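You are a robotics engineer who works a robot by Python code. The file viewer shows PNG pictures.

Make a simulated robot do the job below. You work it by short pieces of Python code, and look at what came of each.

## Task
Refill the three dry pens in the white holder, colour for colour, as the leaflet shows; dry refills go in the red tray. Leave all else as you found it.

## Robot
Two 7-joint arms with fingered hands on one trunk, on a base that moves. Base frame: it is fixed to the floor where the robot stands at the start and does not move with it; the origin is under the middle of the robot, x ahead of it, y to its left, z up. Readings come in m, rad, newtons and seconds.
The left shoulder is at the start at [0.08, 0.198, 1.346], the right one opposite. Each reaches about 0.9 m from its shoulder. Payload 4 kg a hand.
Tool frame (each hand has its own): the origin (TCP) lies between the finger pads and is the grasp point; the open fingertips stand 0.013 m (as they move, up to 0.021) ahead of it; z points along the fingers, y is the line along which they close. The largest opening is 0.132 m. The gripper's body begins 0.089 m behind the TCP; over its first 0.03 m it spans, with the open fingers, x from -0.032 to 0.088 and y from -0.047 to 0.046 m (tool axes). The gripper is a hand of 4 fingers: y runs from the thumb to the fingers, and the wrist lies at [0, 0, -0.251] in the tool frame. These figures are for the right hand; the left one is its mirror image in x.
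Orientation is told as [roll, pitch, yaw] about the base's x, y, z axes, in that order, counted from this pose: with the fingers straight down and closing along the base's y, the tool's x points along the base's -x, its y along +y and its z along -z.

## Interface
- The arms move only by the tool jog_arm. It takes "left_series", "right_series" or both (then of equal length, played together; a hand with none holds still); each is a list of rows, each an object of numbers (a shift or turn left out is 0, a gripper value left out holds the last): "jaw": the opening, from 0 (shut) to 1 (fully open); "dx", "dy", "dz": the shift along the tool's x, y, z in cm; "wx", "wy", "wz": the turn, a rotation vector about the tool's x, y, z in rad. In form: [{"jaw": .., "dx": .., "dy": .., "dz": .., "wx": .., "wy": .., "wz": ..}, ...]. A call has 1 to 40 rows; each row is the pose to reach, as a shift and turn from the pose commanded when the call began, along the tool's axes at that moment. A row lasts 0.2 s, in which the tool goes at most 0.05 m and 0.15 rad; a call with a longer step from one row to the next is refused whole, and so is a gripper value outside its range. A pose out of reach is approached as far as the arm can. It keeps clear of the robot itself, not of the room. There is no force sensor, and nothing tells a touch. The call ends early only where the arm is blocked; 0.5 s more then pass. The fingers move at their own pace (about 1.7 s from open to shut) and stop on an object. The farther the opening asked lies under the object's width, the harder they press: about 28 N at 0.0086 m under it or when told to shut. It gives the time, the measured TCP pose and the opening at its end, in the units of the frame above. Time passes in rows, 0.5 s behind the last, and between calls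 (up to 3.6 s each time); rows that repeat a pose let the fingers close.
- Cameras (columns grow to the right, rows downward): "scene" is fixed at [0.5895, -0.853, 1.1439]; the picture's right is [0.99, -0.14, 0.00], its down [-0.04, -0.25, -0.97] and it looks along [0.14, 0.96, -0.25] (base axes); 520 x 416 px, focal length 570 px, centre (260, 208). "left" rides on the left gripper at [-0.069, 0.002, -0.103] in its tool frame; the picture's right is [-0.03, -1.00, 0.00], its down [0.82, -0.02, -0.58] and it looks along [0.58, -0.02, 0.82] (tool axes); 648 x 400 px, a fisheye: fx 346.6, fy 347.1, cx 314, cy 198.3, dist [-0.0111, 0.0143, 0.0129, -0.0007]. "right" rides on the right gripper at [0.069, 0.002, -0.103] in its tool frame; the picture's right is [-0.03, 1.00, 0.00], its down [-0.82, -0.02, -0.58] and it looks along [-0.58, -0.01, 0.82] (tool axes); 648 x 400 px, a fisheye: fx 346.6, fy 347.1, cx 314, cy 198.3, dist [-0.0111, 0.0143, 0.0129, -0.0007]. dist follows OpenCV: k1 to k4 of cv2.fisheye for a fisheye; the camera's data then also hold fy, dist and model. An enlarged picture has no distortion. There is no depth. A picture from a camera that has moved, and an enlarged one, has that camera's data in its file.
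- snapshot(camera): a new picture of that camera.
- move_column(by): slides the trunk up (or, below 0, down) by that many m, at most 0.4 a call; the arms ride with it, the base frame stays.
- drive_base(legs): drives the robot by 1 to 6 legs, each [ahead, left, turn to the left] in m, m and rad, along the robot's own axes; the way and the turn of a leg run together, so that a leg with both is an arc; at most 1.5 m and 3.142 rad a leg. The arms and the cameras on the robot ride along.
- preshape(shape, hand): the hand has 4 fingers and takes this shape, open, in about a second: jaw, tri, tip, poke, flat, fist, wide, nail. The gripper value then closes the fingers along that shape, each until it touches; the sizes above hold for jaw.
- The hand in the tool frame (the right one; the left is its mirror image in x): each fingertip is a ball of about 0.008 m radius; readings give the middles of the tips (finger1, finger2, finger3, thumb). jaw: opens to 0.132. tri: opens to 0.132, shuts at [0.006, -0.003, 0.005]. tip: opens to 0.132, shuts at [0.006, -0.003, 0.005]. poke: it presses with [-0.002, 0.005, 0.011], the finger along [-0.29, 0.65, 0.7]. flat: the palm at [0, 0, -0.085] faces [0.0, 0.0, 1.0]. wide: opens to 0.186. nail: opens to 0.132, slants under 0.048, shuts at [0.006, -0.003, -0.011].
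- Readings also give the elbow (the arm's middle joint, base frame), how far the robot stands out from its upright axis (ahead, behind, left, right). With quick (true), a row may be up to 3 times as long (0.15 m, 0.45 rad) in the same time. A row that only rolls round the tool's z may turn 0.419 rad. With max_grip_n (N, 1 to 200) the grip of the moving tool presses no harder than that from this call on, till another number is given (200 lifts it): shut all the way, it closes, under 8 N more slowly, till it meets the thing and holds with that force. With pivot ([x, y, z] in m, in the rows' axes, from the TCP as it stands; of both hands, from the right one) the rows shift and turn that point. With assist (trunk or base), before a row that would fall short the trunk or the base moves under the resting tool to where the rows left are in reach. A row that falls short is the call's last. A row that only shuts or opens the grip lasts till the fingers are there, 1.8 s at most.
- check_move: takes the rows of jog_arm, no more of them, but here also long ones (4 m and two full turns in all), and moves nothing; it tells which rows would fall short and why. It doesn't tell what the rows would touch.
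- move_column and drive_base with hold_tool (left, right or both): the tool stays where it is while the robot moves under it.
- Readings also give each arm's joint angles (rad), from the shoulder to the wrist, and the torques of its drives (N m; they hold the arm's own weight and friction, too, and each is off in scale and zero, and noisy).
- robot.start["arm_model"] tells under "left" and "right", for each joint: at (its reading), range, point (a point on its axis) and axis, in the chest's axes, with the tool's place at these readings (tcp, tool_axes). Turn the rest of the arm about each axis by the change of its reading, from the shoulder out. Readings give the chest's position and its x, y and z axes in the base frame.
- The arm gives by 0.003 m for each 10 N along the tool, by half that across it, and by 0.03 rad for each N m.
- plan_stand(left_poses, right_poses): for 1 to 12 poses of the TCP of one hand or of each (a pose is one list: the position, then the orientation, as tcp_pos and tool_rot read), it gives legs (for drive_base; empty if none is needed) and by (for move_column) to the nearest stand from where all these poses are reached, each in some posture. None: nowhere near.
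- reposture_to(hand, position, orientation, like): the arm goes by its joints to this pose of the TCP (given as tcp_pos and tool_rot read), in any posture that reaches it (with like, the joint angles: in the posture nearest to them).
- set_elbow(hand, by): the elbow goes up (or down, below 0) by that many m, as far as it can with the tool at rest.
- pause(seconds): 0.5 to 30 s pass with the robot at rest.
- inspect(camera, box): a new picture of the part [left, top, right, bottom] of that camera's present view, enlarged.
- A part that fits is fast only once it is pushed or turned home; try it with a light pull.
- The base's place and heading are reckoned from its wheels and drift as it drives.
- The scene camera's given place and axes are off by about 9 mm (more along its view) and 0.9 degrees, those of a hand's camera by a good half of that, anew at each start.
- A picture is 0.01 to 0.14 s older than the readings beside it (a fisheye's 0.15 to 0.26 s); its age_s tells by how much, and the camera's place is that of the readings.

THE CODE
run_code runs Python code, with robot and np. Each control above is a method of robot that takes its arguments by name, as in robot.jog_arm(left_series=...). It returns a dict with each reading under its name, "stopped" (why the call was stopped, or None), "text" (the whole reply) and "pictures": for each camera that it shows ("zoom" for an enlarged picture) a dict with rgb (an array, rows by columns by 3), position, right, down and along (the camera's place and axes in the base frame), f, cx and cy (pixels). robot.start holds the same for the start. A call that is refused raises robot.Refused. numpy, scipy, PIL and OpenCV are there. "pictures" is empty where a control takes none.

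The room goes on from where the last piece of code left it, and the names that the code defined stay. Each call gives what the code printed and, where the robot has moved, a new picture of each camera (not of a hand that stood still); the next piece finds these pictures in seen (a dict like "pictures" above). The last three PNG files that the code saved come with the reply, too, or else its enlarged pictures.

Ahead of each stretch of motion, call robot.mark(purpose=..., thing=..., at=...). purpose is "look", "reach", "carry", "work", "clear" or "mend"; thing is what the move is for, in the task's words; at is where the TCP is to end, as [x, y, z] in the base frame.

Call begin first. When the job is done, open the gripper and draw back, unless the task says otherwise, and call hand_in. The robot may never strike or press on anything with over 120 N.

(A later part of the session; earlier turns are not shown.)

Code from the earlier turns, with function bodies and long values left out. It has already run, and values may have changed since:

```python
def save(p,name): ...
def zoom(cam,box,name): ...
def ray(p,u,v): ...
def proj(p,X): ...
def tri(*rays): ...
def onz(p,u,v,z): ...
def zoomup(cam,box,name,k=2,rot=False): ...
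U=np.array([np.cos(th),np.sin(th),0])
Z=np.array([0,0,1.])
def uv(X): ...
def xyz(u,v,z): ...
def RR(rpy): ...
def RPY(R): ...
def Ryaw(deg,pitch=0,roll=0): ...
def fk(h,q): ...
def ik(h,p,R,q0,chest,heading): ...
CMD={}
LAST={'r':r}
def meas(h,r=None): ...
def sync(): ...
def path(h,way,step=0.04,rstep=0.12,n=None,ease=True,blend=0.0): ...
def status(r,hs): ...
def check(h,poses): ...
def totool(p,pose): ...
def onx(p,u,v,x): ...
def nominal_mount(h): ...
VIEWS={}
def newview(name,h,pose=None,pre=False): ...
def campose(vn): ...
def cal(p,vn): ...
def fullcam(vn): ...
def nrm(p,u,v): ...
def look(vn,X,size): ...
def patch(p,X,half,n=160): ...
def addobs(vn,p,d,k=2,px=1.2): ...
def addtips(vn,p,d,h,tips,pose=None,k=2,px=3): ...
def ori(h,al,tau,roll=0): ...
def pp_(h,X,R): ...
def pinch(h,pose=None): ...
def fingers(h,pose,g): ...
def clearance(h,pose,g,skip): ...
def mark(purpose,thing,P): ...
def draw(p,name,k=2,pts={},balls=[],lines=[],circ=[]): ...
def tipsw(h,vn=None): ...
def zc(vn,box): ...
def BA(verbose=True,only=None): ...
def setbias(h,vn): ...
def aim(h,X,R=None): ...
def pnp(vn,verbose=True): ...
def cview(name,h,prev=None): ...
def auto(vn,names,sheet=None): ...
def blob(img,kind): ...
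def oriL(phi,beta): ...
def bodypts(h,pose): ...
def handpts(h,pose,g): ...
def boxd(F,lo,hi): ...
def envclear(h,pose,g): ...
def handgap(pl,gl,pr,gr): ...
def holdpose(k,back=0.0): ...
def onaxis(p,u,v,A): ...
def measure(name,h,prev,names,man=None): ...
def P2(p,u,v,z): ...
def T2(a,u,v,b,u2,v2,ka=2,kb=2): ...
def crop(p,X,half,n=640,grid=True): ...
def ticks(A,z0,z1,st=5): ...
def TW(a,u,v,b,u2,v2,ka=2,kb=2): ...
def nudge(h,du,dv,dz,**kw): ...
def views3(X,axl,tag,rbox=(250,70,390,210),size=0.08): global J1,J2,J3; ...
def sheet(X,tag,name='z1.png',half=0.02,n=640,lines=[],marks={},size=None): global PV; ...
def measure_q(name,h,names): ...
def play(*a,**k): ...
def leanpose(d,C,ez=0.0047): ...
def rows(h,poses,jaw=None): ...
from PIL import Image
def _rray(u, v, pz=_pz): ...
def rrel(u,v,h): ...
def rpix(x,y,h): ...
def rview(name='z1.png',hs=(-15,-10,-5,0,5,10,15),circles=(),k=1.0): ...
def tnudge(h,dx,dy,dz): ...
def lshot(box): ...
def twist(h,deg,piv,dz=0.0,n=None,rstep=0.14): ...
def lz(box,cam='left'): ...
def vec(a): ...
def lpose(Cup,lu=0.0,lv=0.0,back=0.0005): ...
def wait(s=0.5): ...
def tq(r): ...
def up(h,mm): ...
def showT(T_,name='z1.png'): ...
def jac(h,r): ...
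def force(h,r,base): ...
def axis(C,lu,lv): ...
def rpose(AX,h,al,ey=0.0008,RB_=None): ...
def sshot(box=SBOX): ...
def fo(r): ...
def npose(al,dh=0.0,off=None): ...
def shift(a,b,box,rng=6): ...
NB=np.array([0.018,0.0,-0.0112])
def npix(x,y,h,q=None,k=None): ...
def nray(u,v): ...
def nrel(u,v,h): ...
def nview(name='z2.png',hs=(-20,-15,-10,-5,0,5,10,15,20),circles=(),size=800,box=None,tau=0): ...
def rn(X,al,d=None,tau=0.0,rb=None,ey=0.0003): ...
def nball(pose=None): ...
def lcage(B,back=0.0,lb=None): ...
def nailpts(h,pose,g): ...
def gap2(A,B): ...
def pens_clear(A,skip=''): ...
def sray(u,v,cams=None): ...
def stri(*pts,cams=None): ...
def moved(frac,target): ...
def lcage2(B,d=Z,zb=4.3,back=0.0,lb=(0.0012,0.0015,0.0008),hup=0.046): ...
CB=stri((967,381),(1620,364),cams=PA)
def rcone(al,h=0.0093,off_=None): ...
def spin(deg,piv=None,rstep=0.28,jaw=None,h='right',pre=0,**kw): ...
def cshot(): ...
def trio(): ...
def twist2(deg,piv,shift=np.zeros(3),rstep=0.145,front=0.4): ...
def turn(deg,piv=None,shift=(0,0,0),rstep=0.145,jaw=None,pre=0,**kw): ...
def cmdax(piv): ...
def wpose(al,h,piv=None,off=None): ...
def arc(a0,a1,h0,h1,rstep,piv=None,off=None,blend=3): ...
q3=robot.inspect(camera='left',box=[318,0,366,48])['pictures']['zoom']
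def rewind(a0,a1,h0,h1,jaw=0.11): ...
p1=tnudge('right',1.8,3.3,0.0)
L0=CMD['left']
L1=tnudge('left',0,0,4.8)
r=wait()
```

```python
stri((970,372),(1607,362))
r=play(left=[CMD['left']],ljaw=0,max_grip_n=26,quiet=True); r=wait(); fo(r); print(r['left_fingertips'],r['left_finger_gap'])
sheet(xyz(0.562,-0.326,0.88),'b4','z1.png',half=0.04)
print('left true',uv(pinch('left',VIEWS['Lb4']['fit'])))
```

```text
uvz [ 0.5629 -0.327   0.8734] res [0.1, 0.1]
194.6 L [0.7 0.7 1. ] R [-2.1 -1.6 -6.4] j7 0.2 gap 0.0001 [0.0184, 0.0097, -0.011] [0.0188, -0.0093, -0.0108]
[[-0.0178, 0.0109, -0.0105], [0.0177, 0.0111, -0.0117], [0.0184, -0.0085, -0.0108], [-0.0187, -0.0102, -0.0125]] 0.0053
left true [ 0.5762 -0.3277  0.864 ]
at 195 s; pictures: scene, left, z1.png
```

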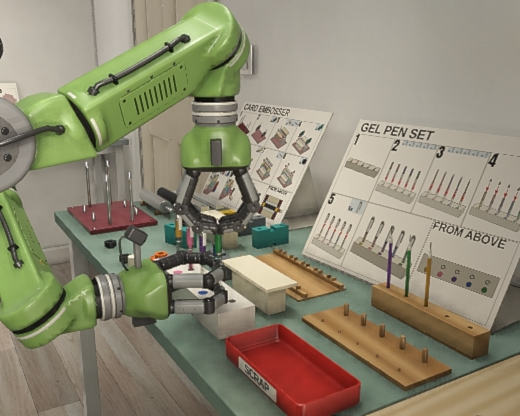

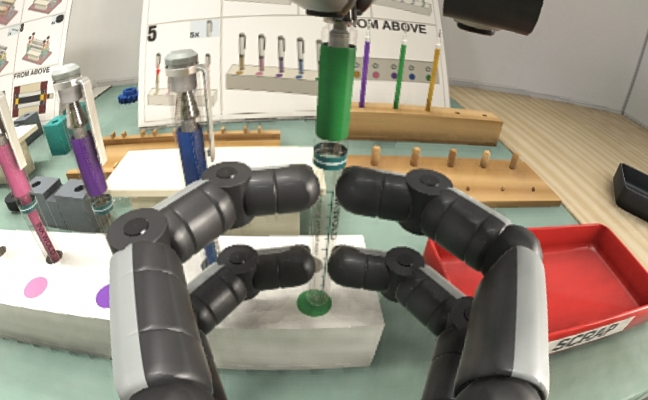

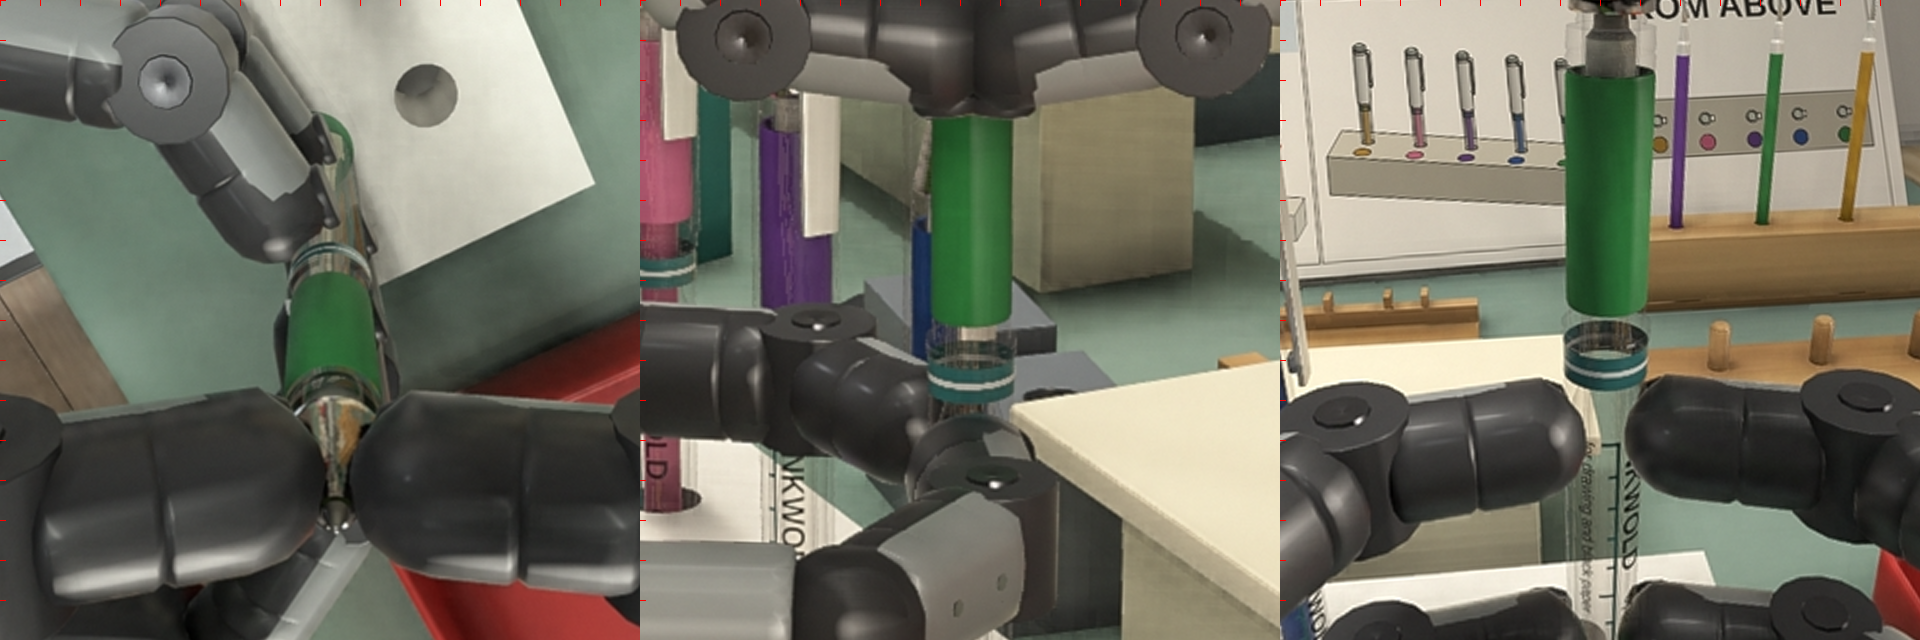

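```python
CB=xyz(0.5631,-0.3272,0.9144); LWg=CMD['left']
mark('work','cone of the green pen',wpose(233,13.2)[0])
po=arc(-94,233,11.3,13.2,0.24)
r=play(right=po,rjaw=0,quiet=True,quick=True); print(r['stopped'])
r=wait(); fo(r);print(r['left_fingertips'],r['left_finger_gap'])
q4=robot.inspect(camera='left',box=[318,0,366,48])['pictures']['zoom']
Image.fromarray(np.hstack([q3['rgb'],q4['rgb']])).resize((1600,800),Image.LANCZOS).save('z2.png')
sheet(xyz(0.562,-0.326,0.88),'b5','z1.png',half=0.04)
```

```text
None
200.6 L [1.4 1.3 0.2] R [-1.2 -2.1 -2. ] j7 0.25 gap 0.0001 [0.0184, 0.0097, -0.011] [0.0178, -0.0083, -0.0107]
[[-0.0187, 0.0079, -0.0135], [0.018, 0.0084, -0.0129], [0.0177, -0.0101, -0.0104], [-0.0209, -0.0106, -0.0106]] 0.0062
at 201 s; pictures: scene, right, left, z2.png, z1.png
```

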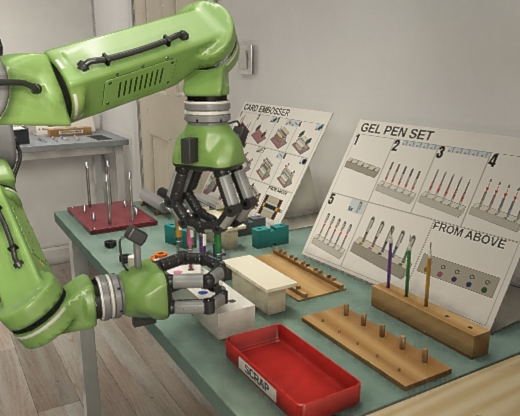

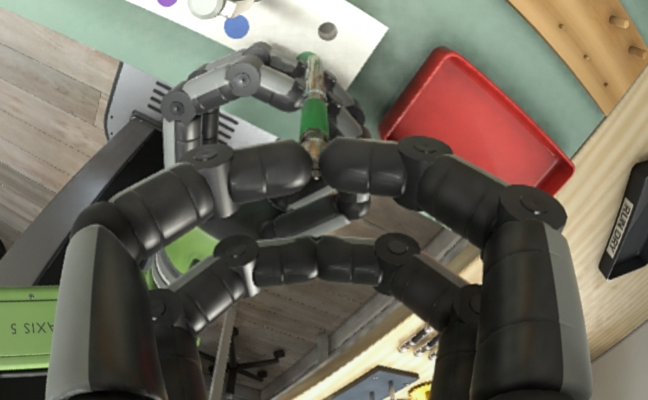

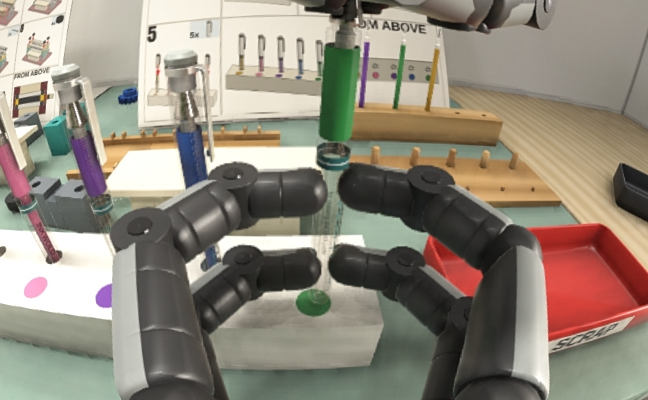

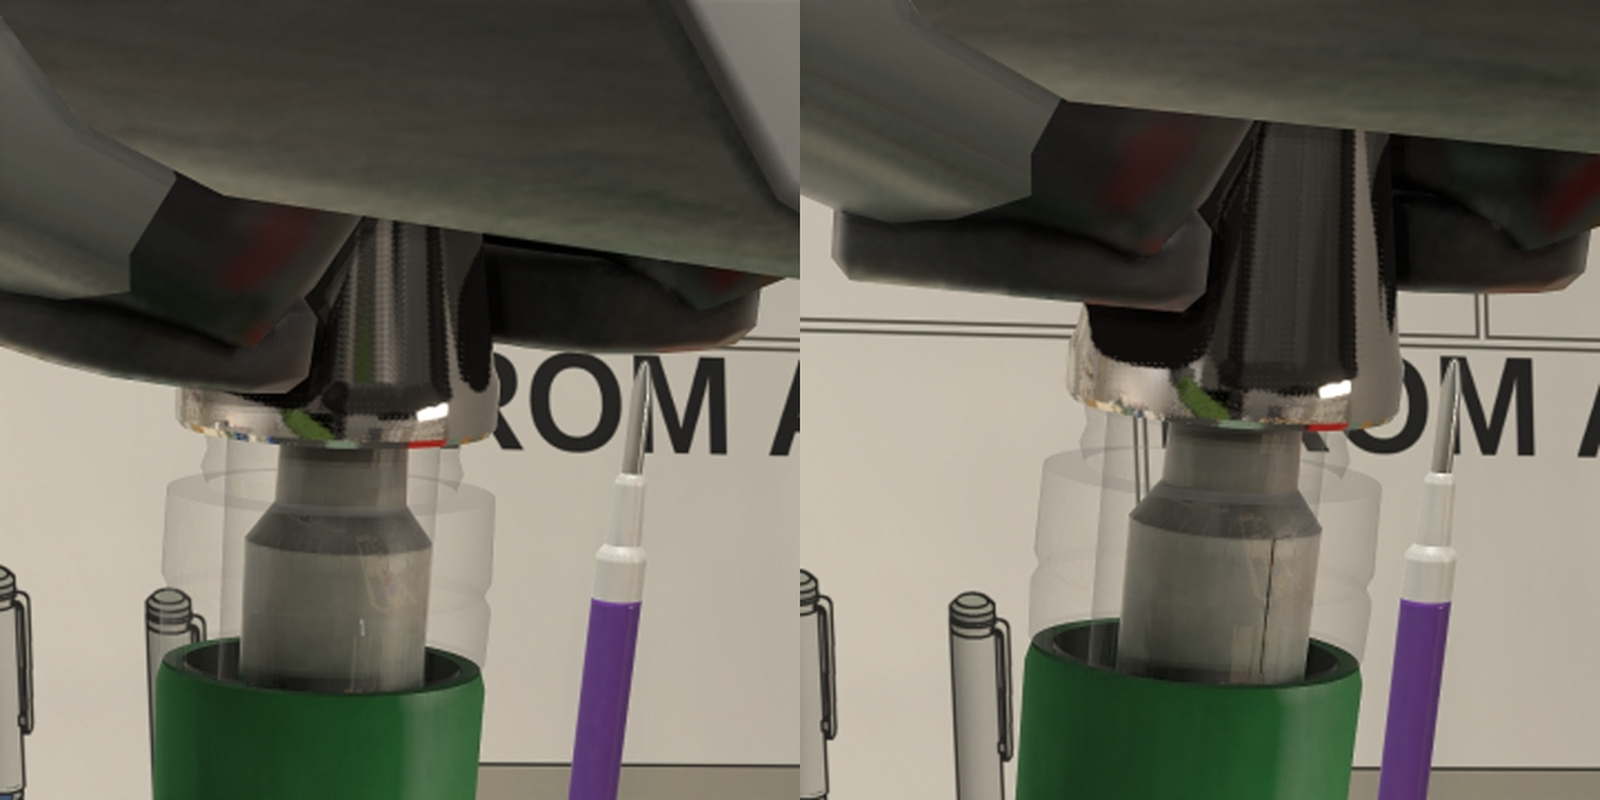

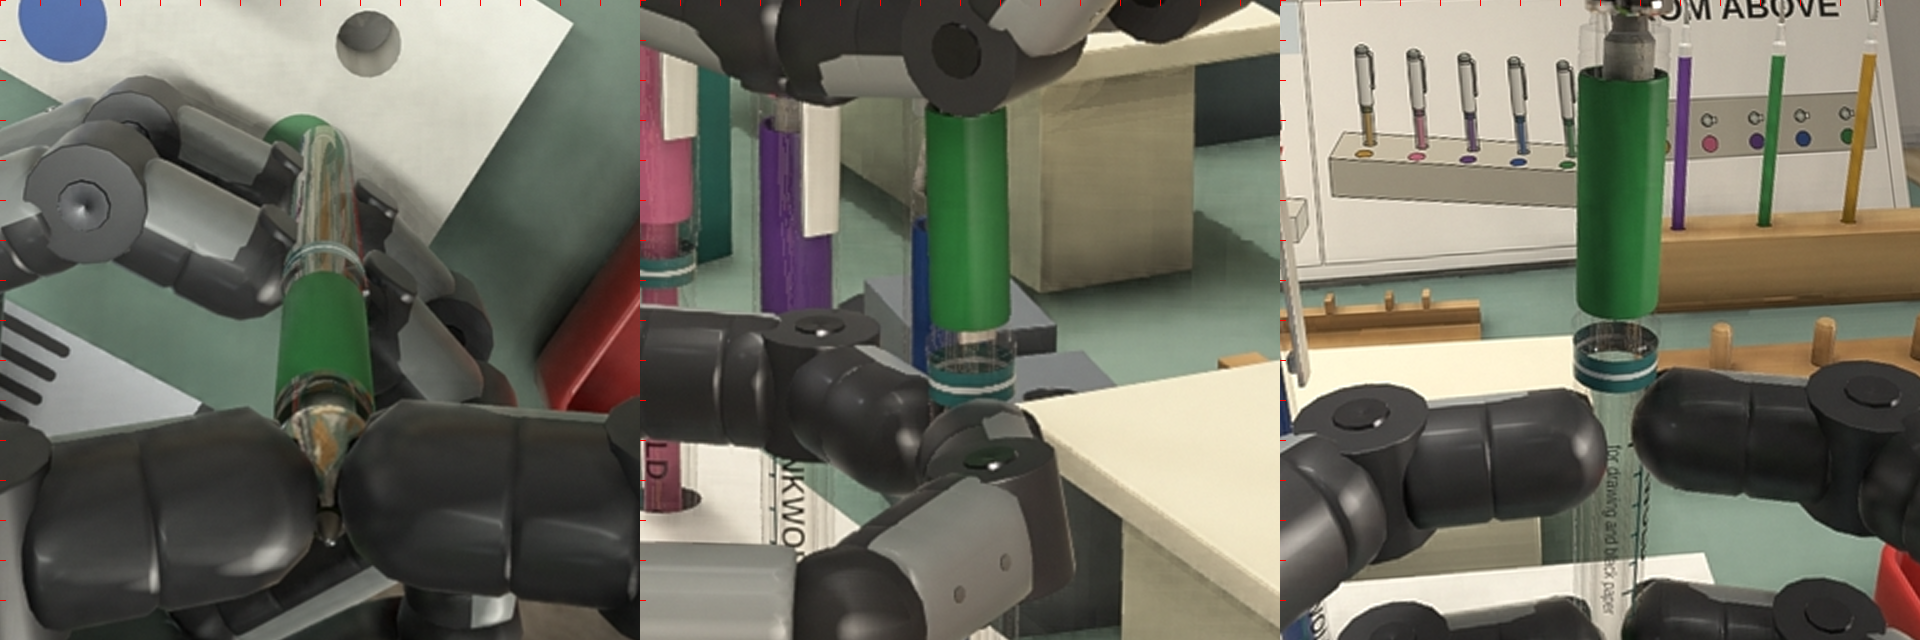

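```python
p1=up('right',-3.6)
mark('reach','cone of the green pen',p1[0])
r=play(right=[CMD['right'],p1,p1],rjaw=0.11,quiet=True); r=wait(); fo(r);print(r['left_fingertips'],r['left_finger_gap'])
nview('z2.png',circles=[(-7.5,4.65)])
sheet(CB+0.002*Z,'b6','z1.png',half=0.02)
sheet(xyz(0.562,-0.326,0.86),'b7','z3.png',half=0.04)
```

```text
202.8 L [ 0.5 -0.1 -0.4] R [-0.7 -0.4 -0.5] j7 0.19 gap 0.0148 [0.0177, 0.0163, -0.0111] [0.0173, -0.0168, -0.0102]
[[-0.0181, 0.0095, -0.0124], [0.0181, 0.0089, -0.012], [0.018, -0.0091, -0.01], [-0.017, -0.0102, -0.0107]] 0.0006
at 203 s; pictures: scene, right, left, z2.png, z1.png, z3.png
```

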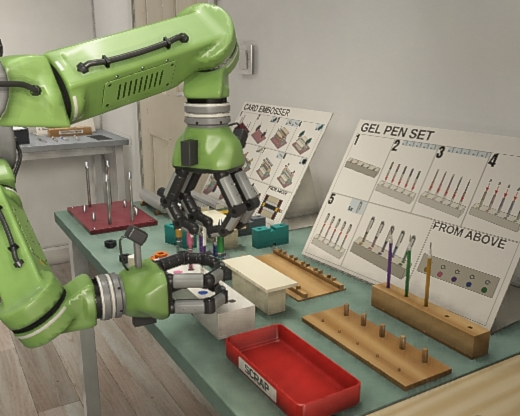

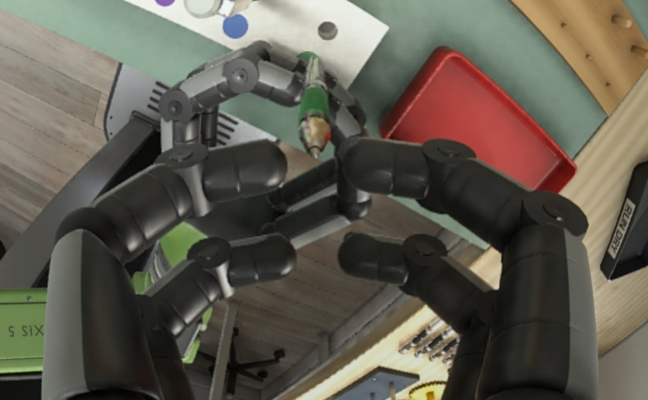

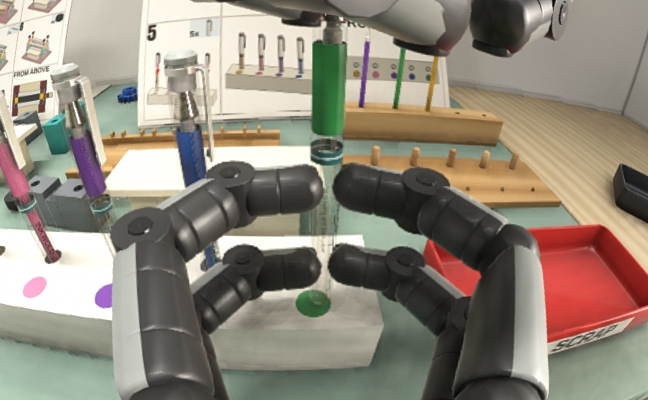

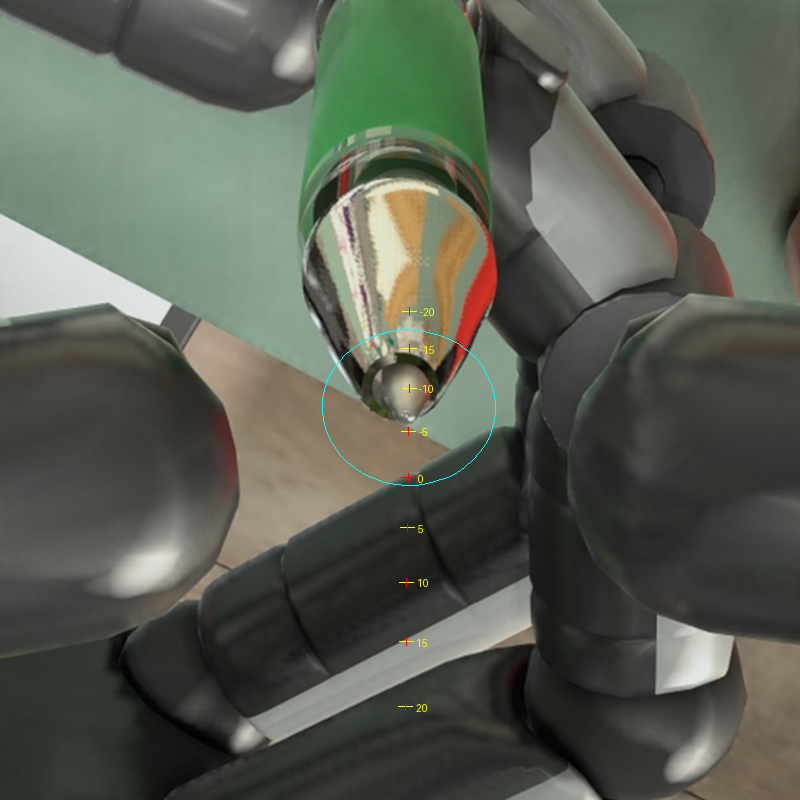

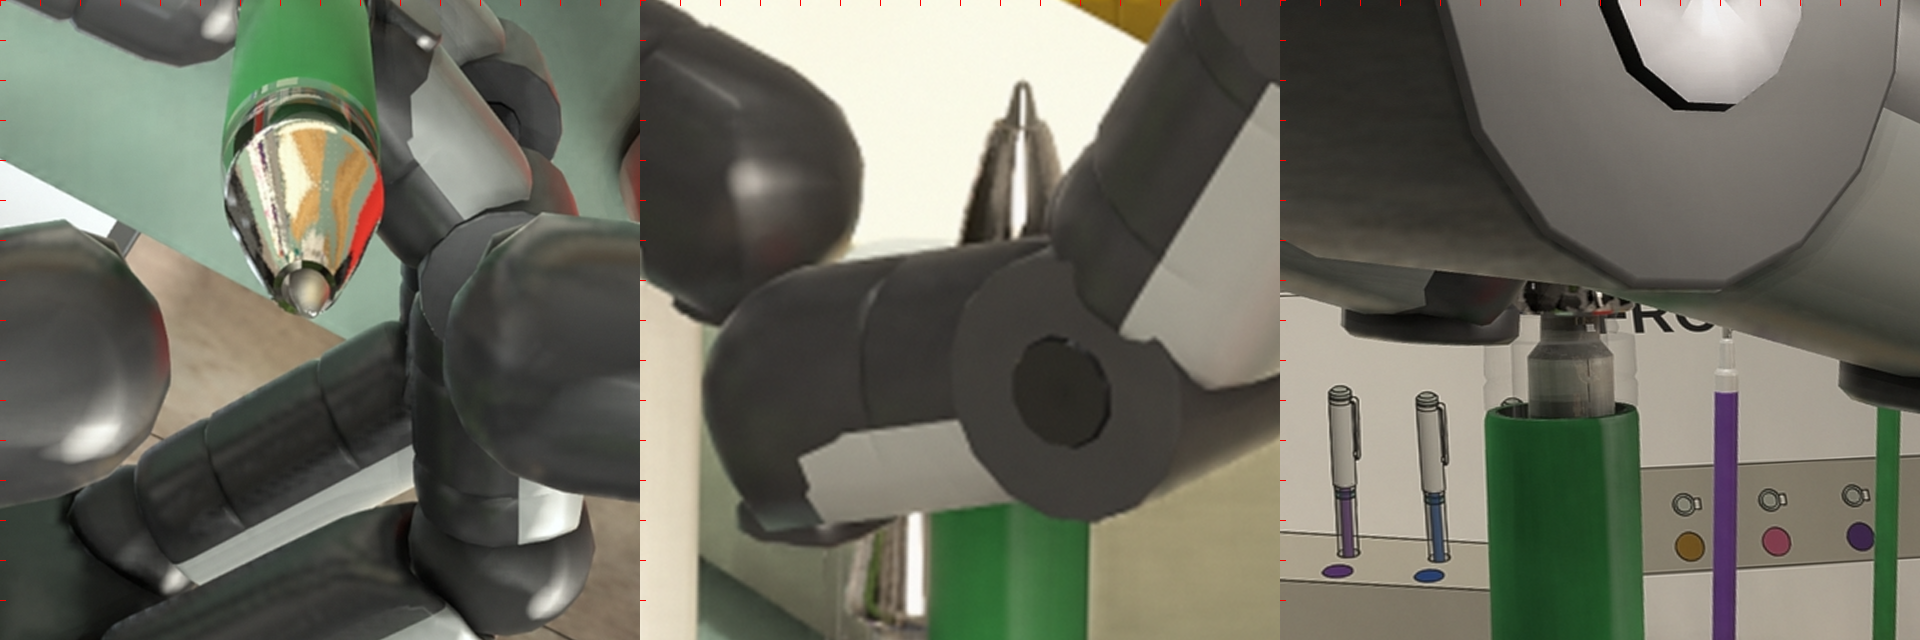

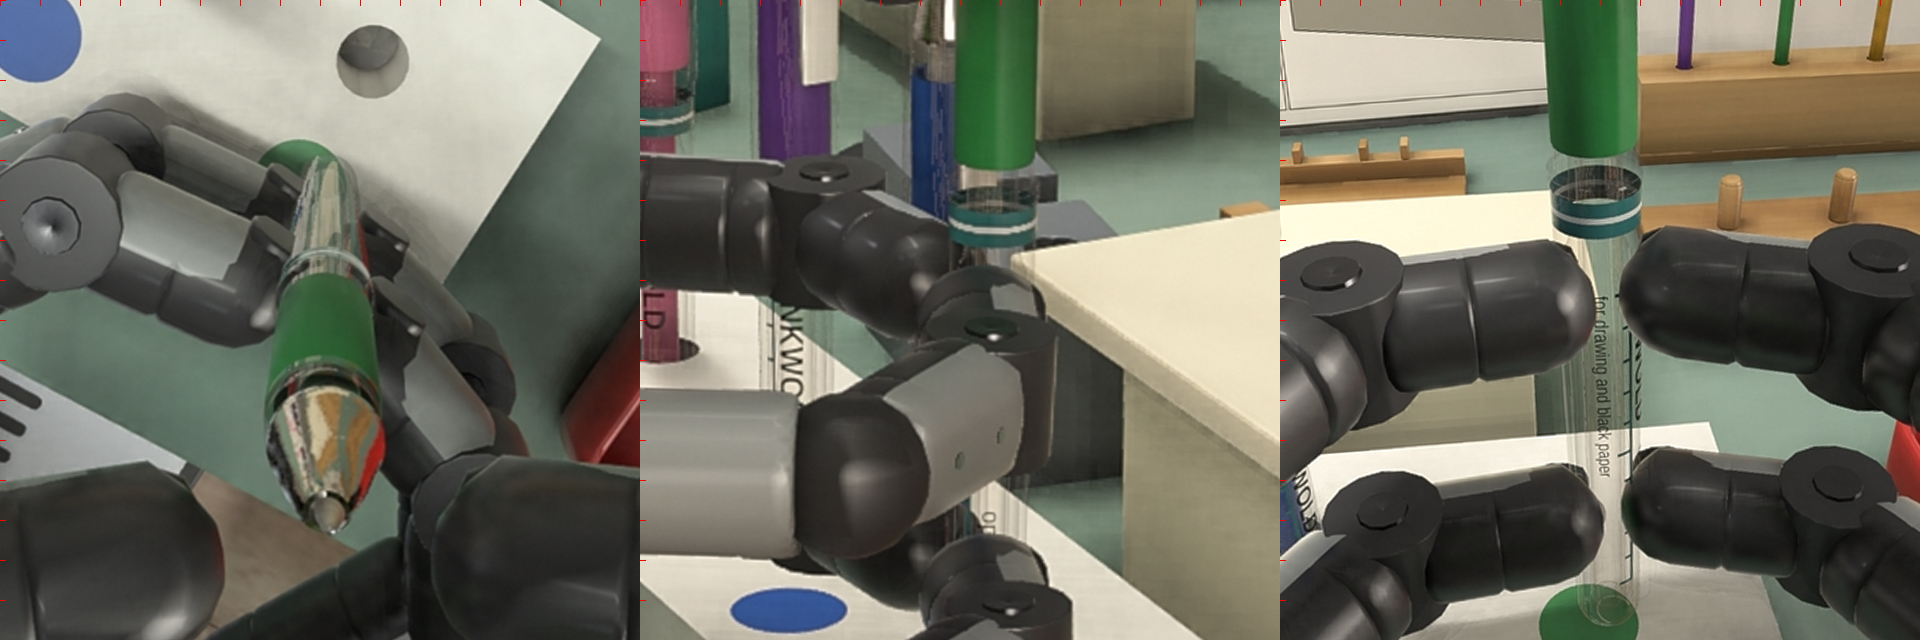

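```python
sheet(CB+0.002*Z,'b8','z1.png',half=0.02)
def onu(px,u0,cams=None):
    o,dd=sray(*px,cams); t=(u0-o@U)/(dd@U); return uv(o+t*dd)
print('Lcam',uv(PV[2]['position']))
# pen axis from scene sleeve edge + left
X=stri((640+370,530),(1280+285,480))
for px,u0 in [((1280+280,317),X@U-0.00465),((1280+280,345),X@U-0.0047),((1280+150,345),0.567),((1280+150,345),0.572)]:
    print(px,onu(px,u0))
nview(None); print(nrel(400,265,-7.5),nrel(400,265,-5.5),nrel(401,386,5.2),nrel(401,386,7.2))
P,R=CMD['right']; print('cmd ball',uv(P+R@NB), 'meas',uv(np.array(LAST['r']['right_tcp_pos'])+R@NB))
print('ty',uv(R[:,1]),'tx',uv(R[:,0]))
```

```text
Lcam [ 0.4662 -0.3137  0.9269]
uvz [ 0.5674 -0.3259  0.9036] res [1.8, 1.8]
(1560, 317) [ 0.5628 -0.3247  0.9167]
(1560, 345) [ 0.5627 -0.3246  0.9149]
(1430, 345) [ 0.567  -0.3167  0.9145]
(1430, 345) [ 0.572  -0.3169  0.9139]
[ 8.3  -0.21] [ 9.16 -0.17] [ 7.75 -0.07] [ 8.75 -0.03]
cmd ball [ 0.564  -0.3259  0.924 ] meas [ 0.5611 -0.3272  0.9246]
ty [ 0.5209 -0.8536 -0.0008] tx [0.8536 0.5209 0.0011]
at 203 s; pictures: z1.png
```

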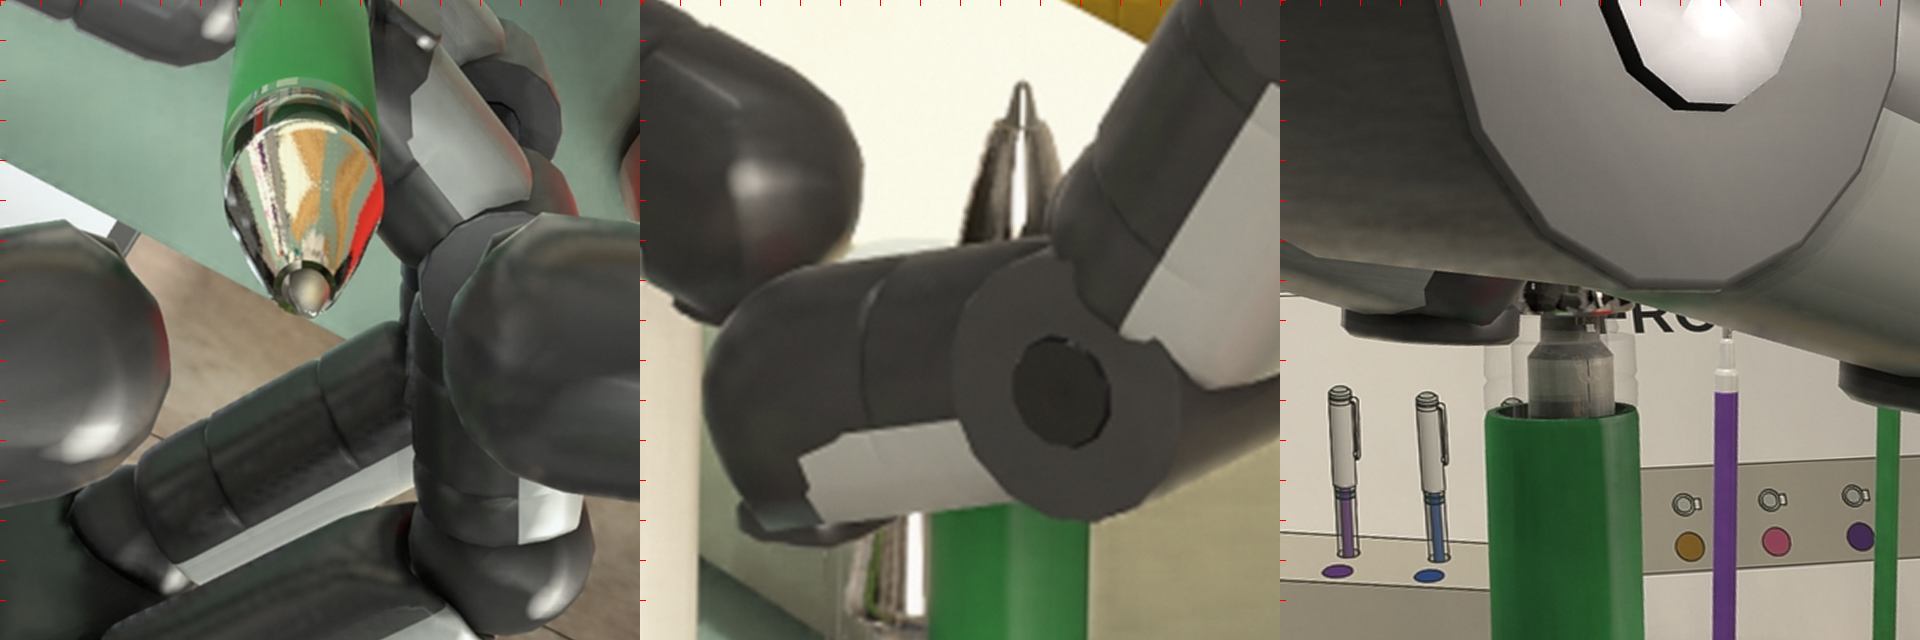

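```python
p1=tnudge('right',7.8,0,0)
mark('reach','cone of the green pen',p1[0])
r=play(right=[tnudge('right',4,0,0),p1],rjaw=0.11,quiet=True); r=wait(); fo(r)
nview('z2.png',circles=[(-7.2,4.8)])
sheet(CB+0.002*Z+0.004*U,'b9','z1.png',half=0.02)
P,R=CMD['right']; print('cmd ball',uv(P+R@NB), 'meas',uv(np.array(r['right_tcp_pos'])+R@NB))
```

```text
204.2 L [ 0.3 -0.2 -0.1] R [-0.2 -0.1 -0.5] j7 0.19 gap 0.0148 [0.0177, 0.0163, -0.0111] [0.0173, -0.0168, -0.0102]
cmd ball [ 0.5707 -0.3219  0.924 ] meas [ 0.5688 -0.324   0.9242]
at 204 s; pictures: scene, right, z2.png, z1.png
```

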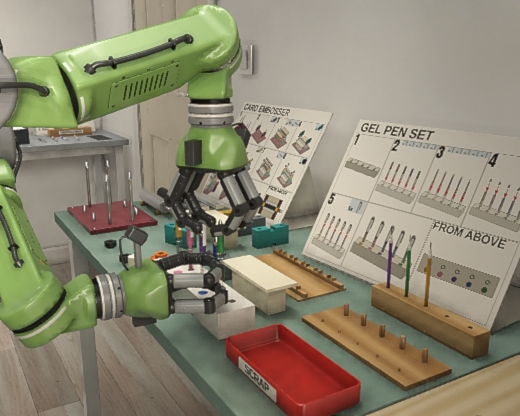

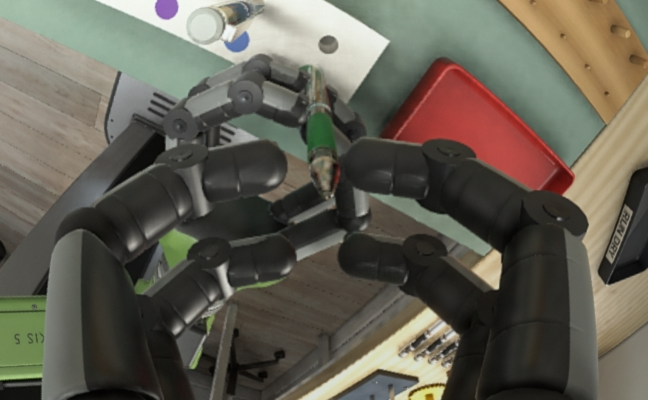

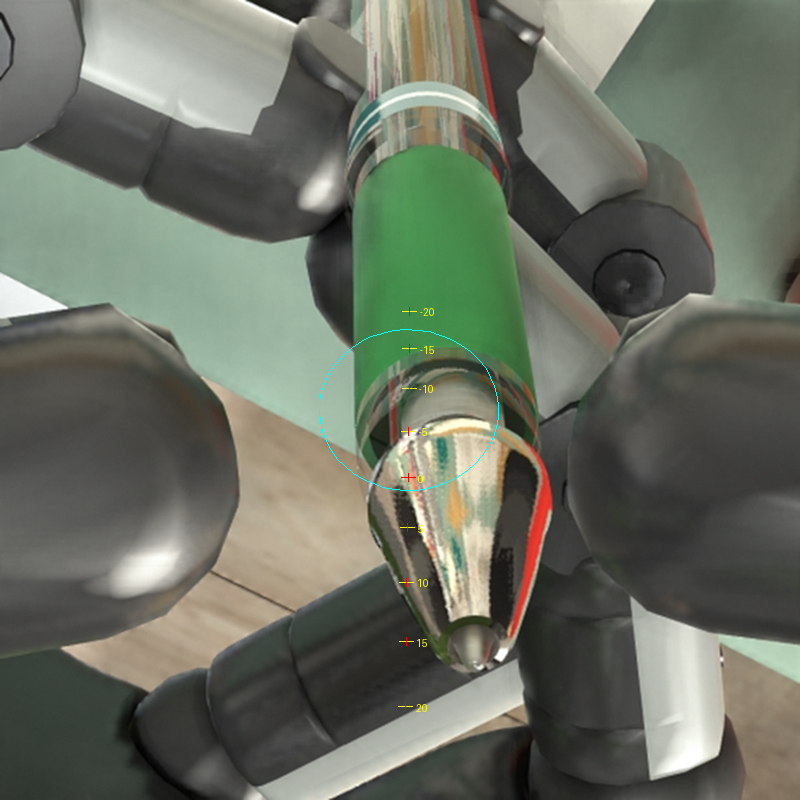

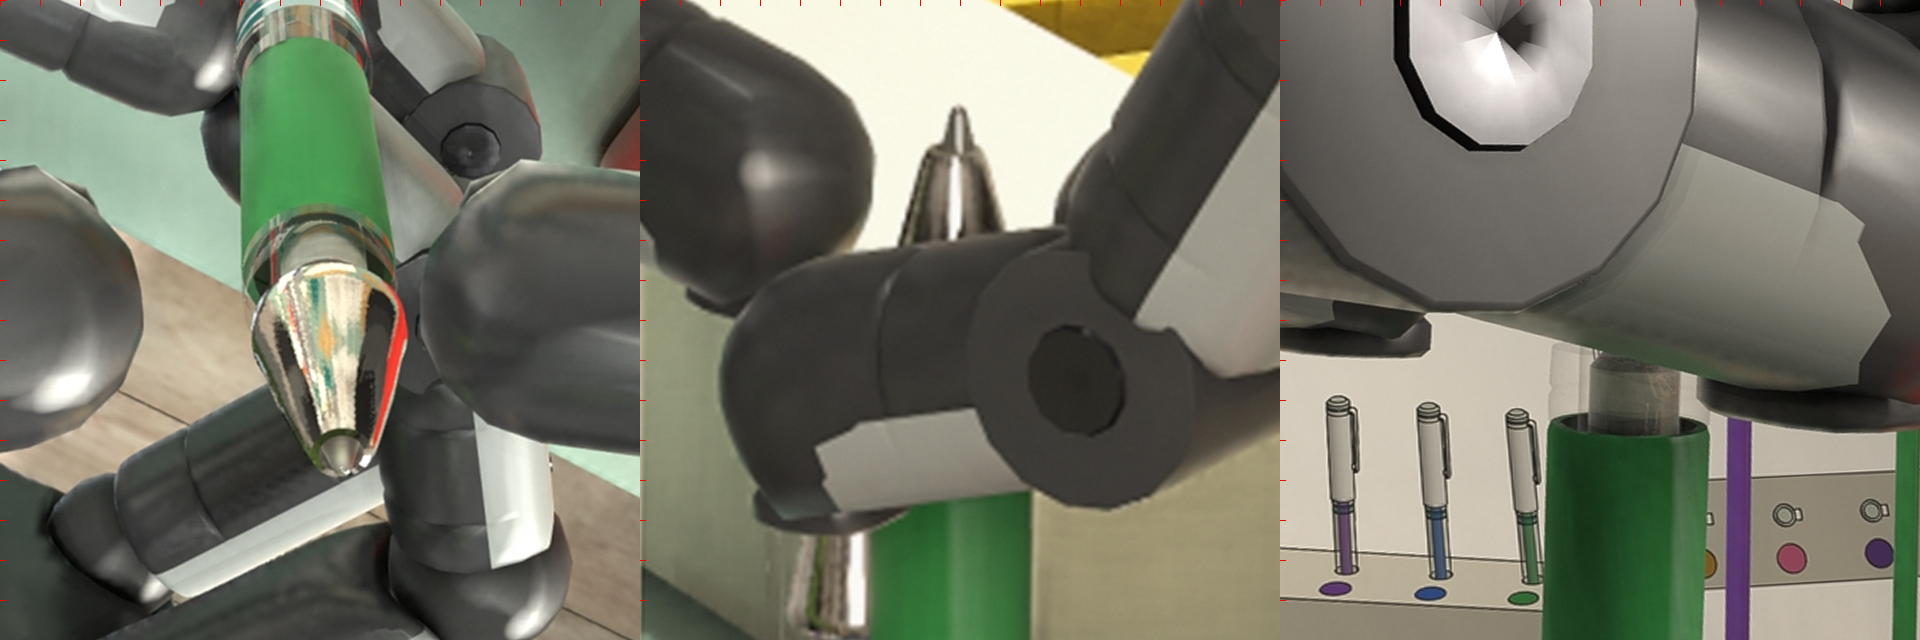

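```python
ims=[]
for i in range(4):
    r=wait(0.5)
    print(r['time'],r['left_fingertips'],r['left_finger_gap'])
    a=robot.inspect(camera='left',box=[250,20,410,320])['pictures']['zoom']['rgb']
    ims.append(a)
print(a.shape)
Image.fromarray(np.hstack([x[:,x.shape[1]//2-140:x.shape[1]//2+140] for x in ims])).resize((1680,972)).save('z1.png')
nview('z2.png',circles=[(-7.2,4.8)])
```

```text
204.8 [[-0.0181, 0.0077, -0.0132], [0.018, 0.008, -0.0121], [0.018, -0.0104, -0.0106], [-0.0178, -0.0063, -0.0148]] 0.0025
205.3 [[-0.0181, 0.0077, -0.0132], [0.018, 0.008, -0.0121], [0.018, -0.0104, -0.0106], [-0.0178, -0.0063, -0.0148]] 0.0025
205.8 [[-0.0181, 0.0077, -0.0132], [0.018, 0.008, -0.0121], [0.018, -0.0104, -0.0106], [-0.0178, -0.0063, -0.0148]] 0.0021
206.3 [[-0.0181, 0.0077, -0.0132], [0.018, 0.008, -0.0121], [0.018, -0.0104, -0.0106], [-0.0178, -0.0063, -0.0148]] 0.0021
(648, 648, 3)
at 206 s; pictures: scene, z1.png, z2.png
```

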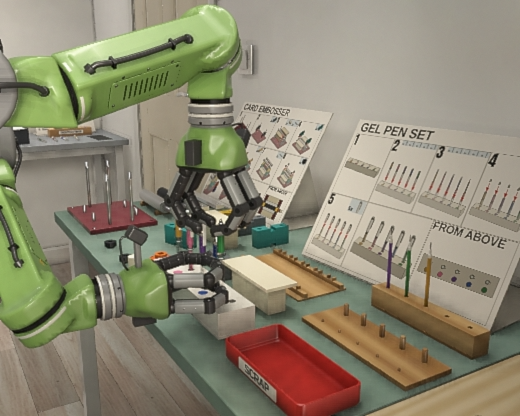

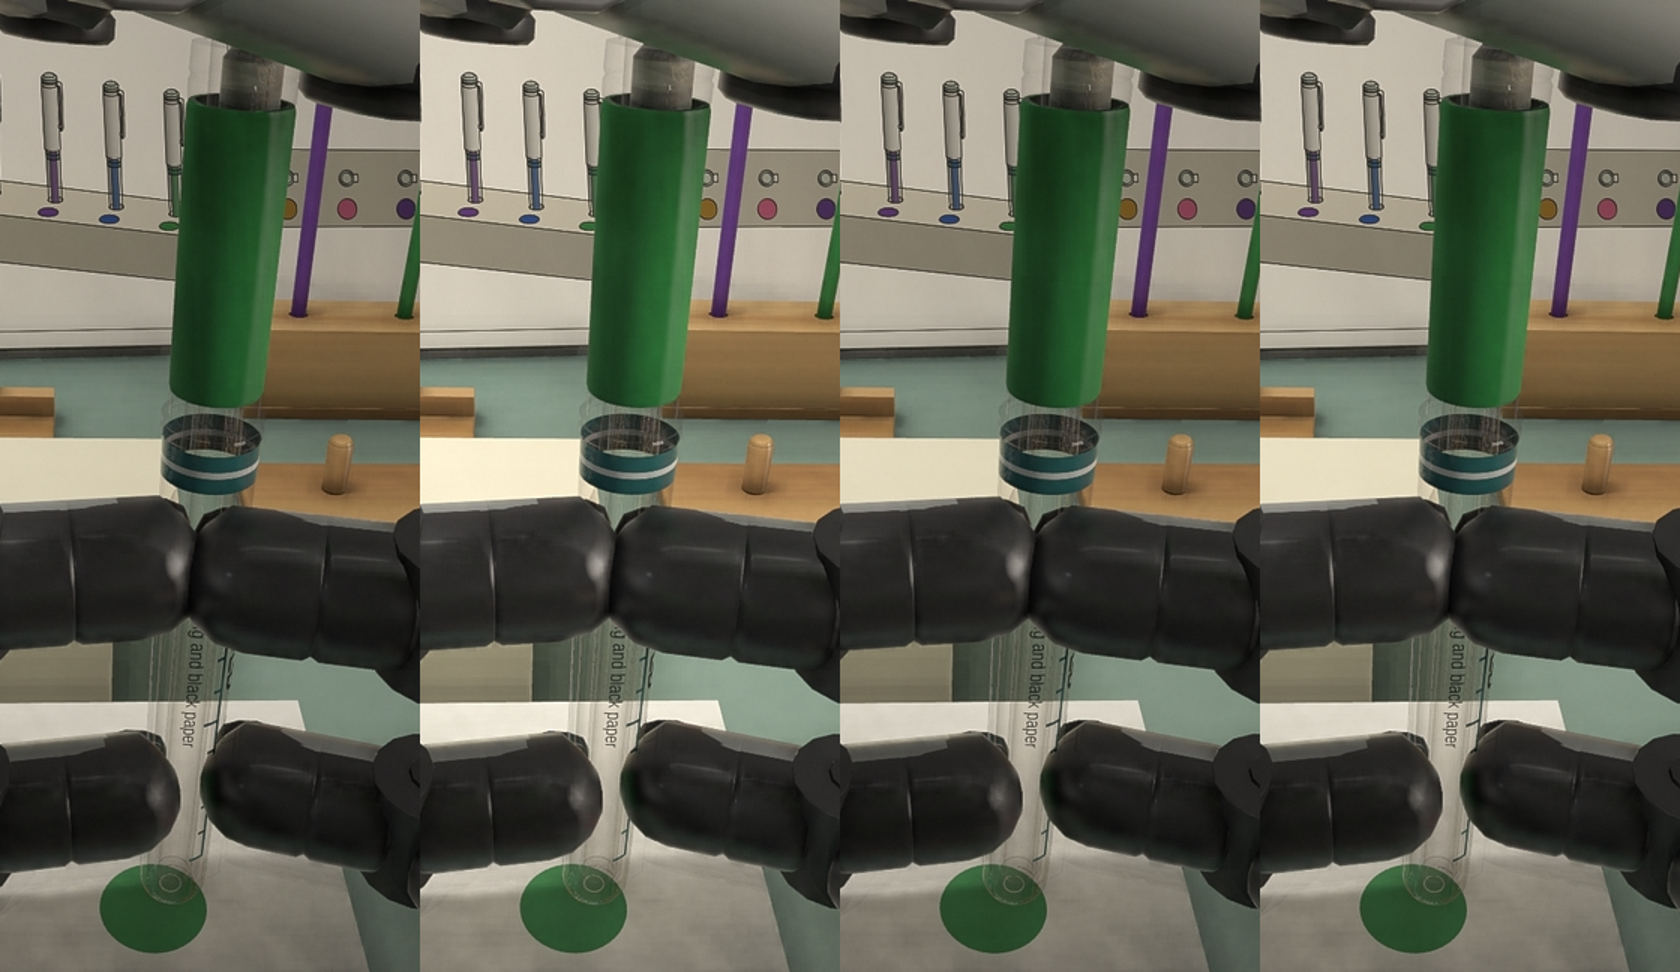

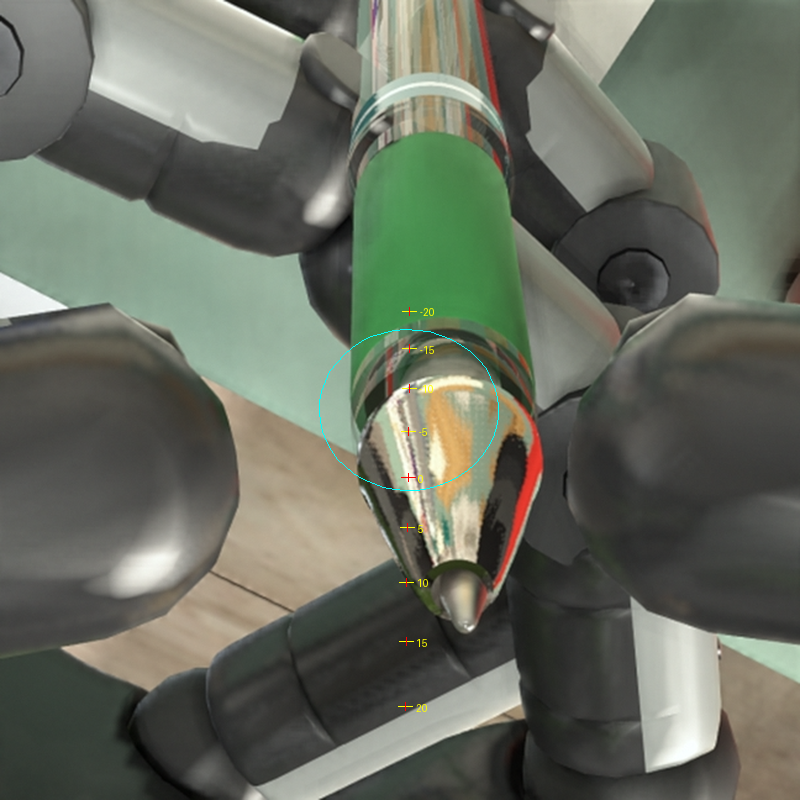

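```python
p1=tnudge('right',-2.6,2.2,0)
mark('mend','green pen',p1[0])
r=play(right=[p1,p1,p1],rjaw=[0.11,0.11,0],max_grip_n=16,quiet=True); r=wait(); fo(r); print(r['left_fingertips'])
nview('z2.png',circles=[(-7.2,4.8)])
sheet(CB+0.002*Z+0.004*U,'c1','z1.png',half=0.02)
sheet(xyz(0.565,-0.327,0.85),'c2','z3.png',half=0.05)
```

```text
208.4 L [ 0.1 -0.2 -0. ] R [-0.5 -0.1 -1.6] j7 0.17 gap 0.0004 [0.0183, 0.0085, -0.0105] [0.0182, -0.0099, -0.0103]
[[-0.0181, 0.0077, -0.0132], [0.018, 0.008, -0.0121], [0.018, -0.0104, -0.0106], [-0.0183, -0.0051, -0.0147]]
at 208 s; pictures: scene, right, z2.png, z1.png, z3.png
```

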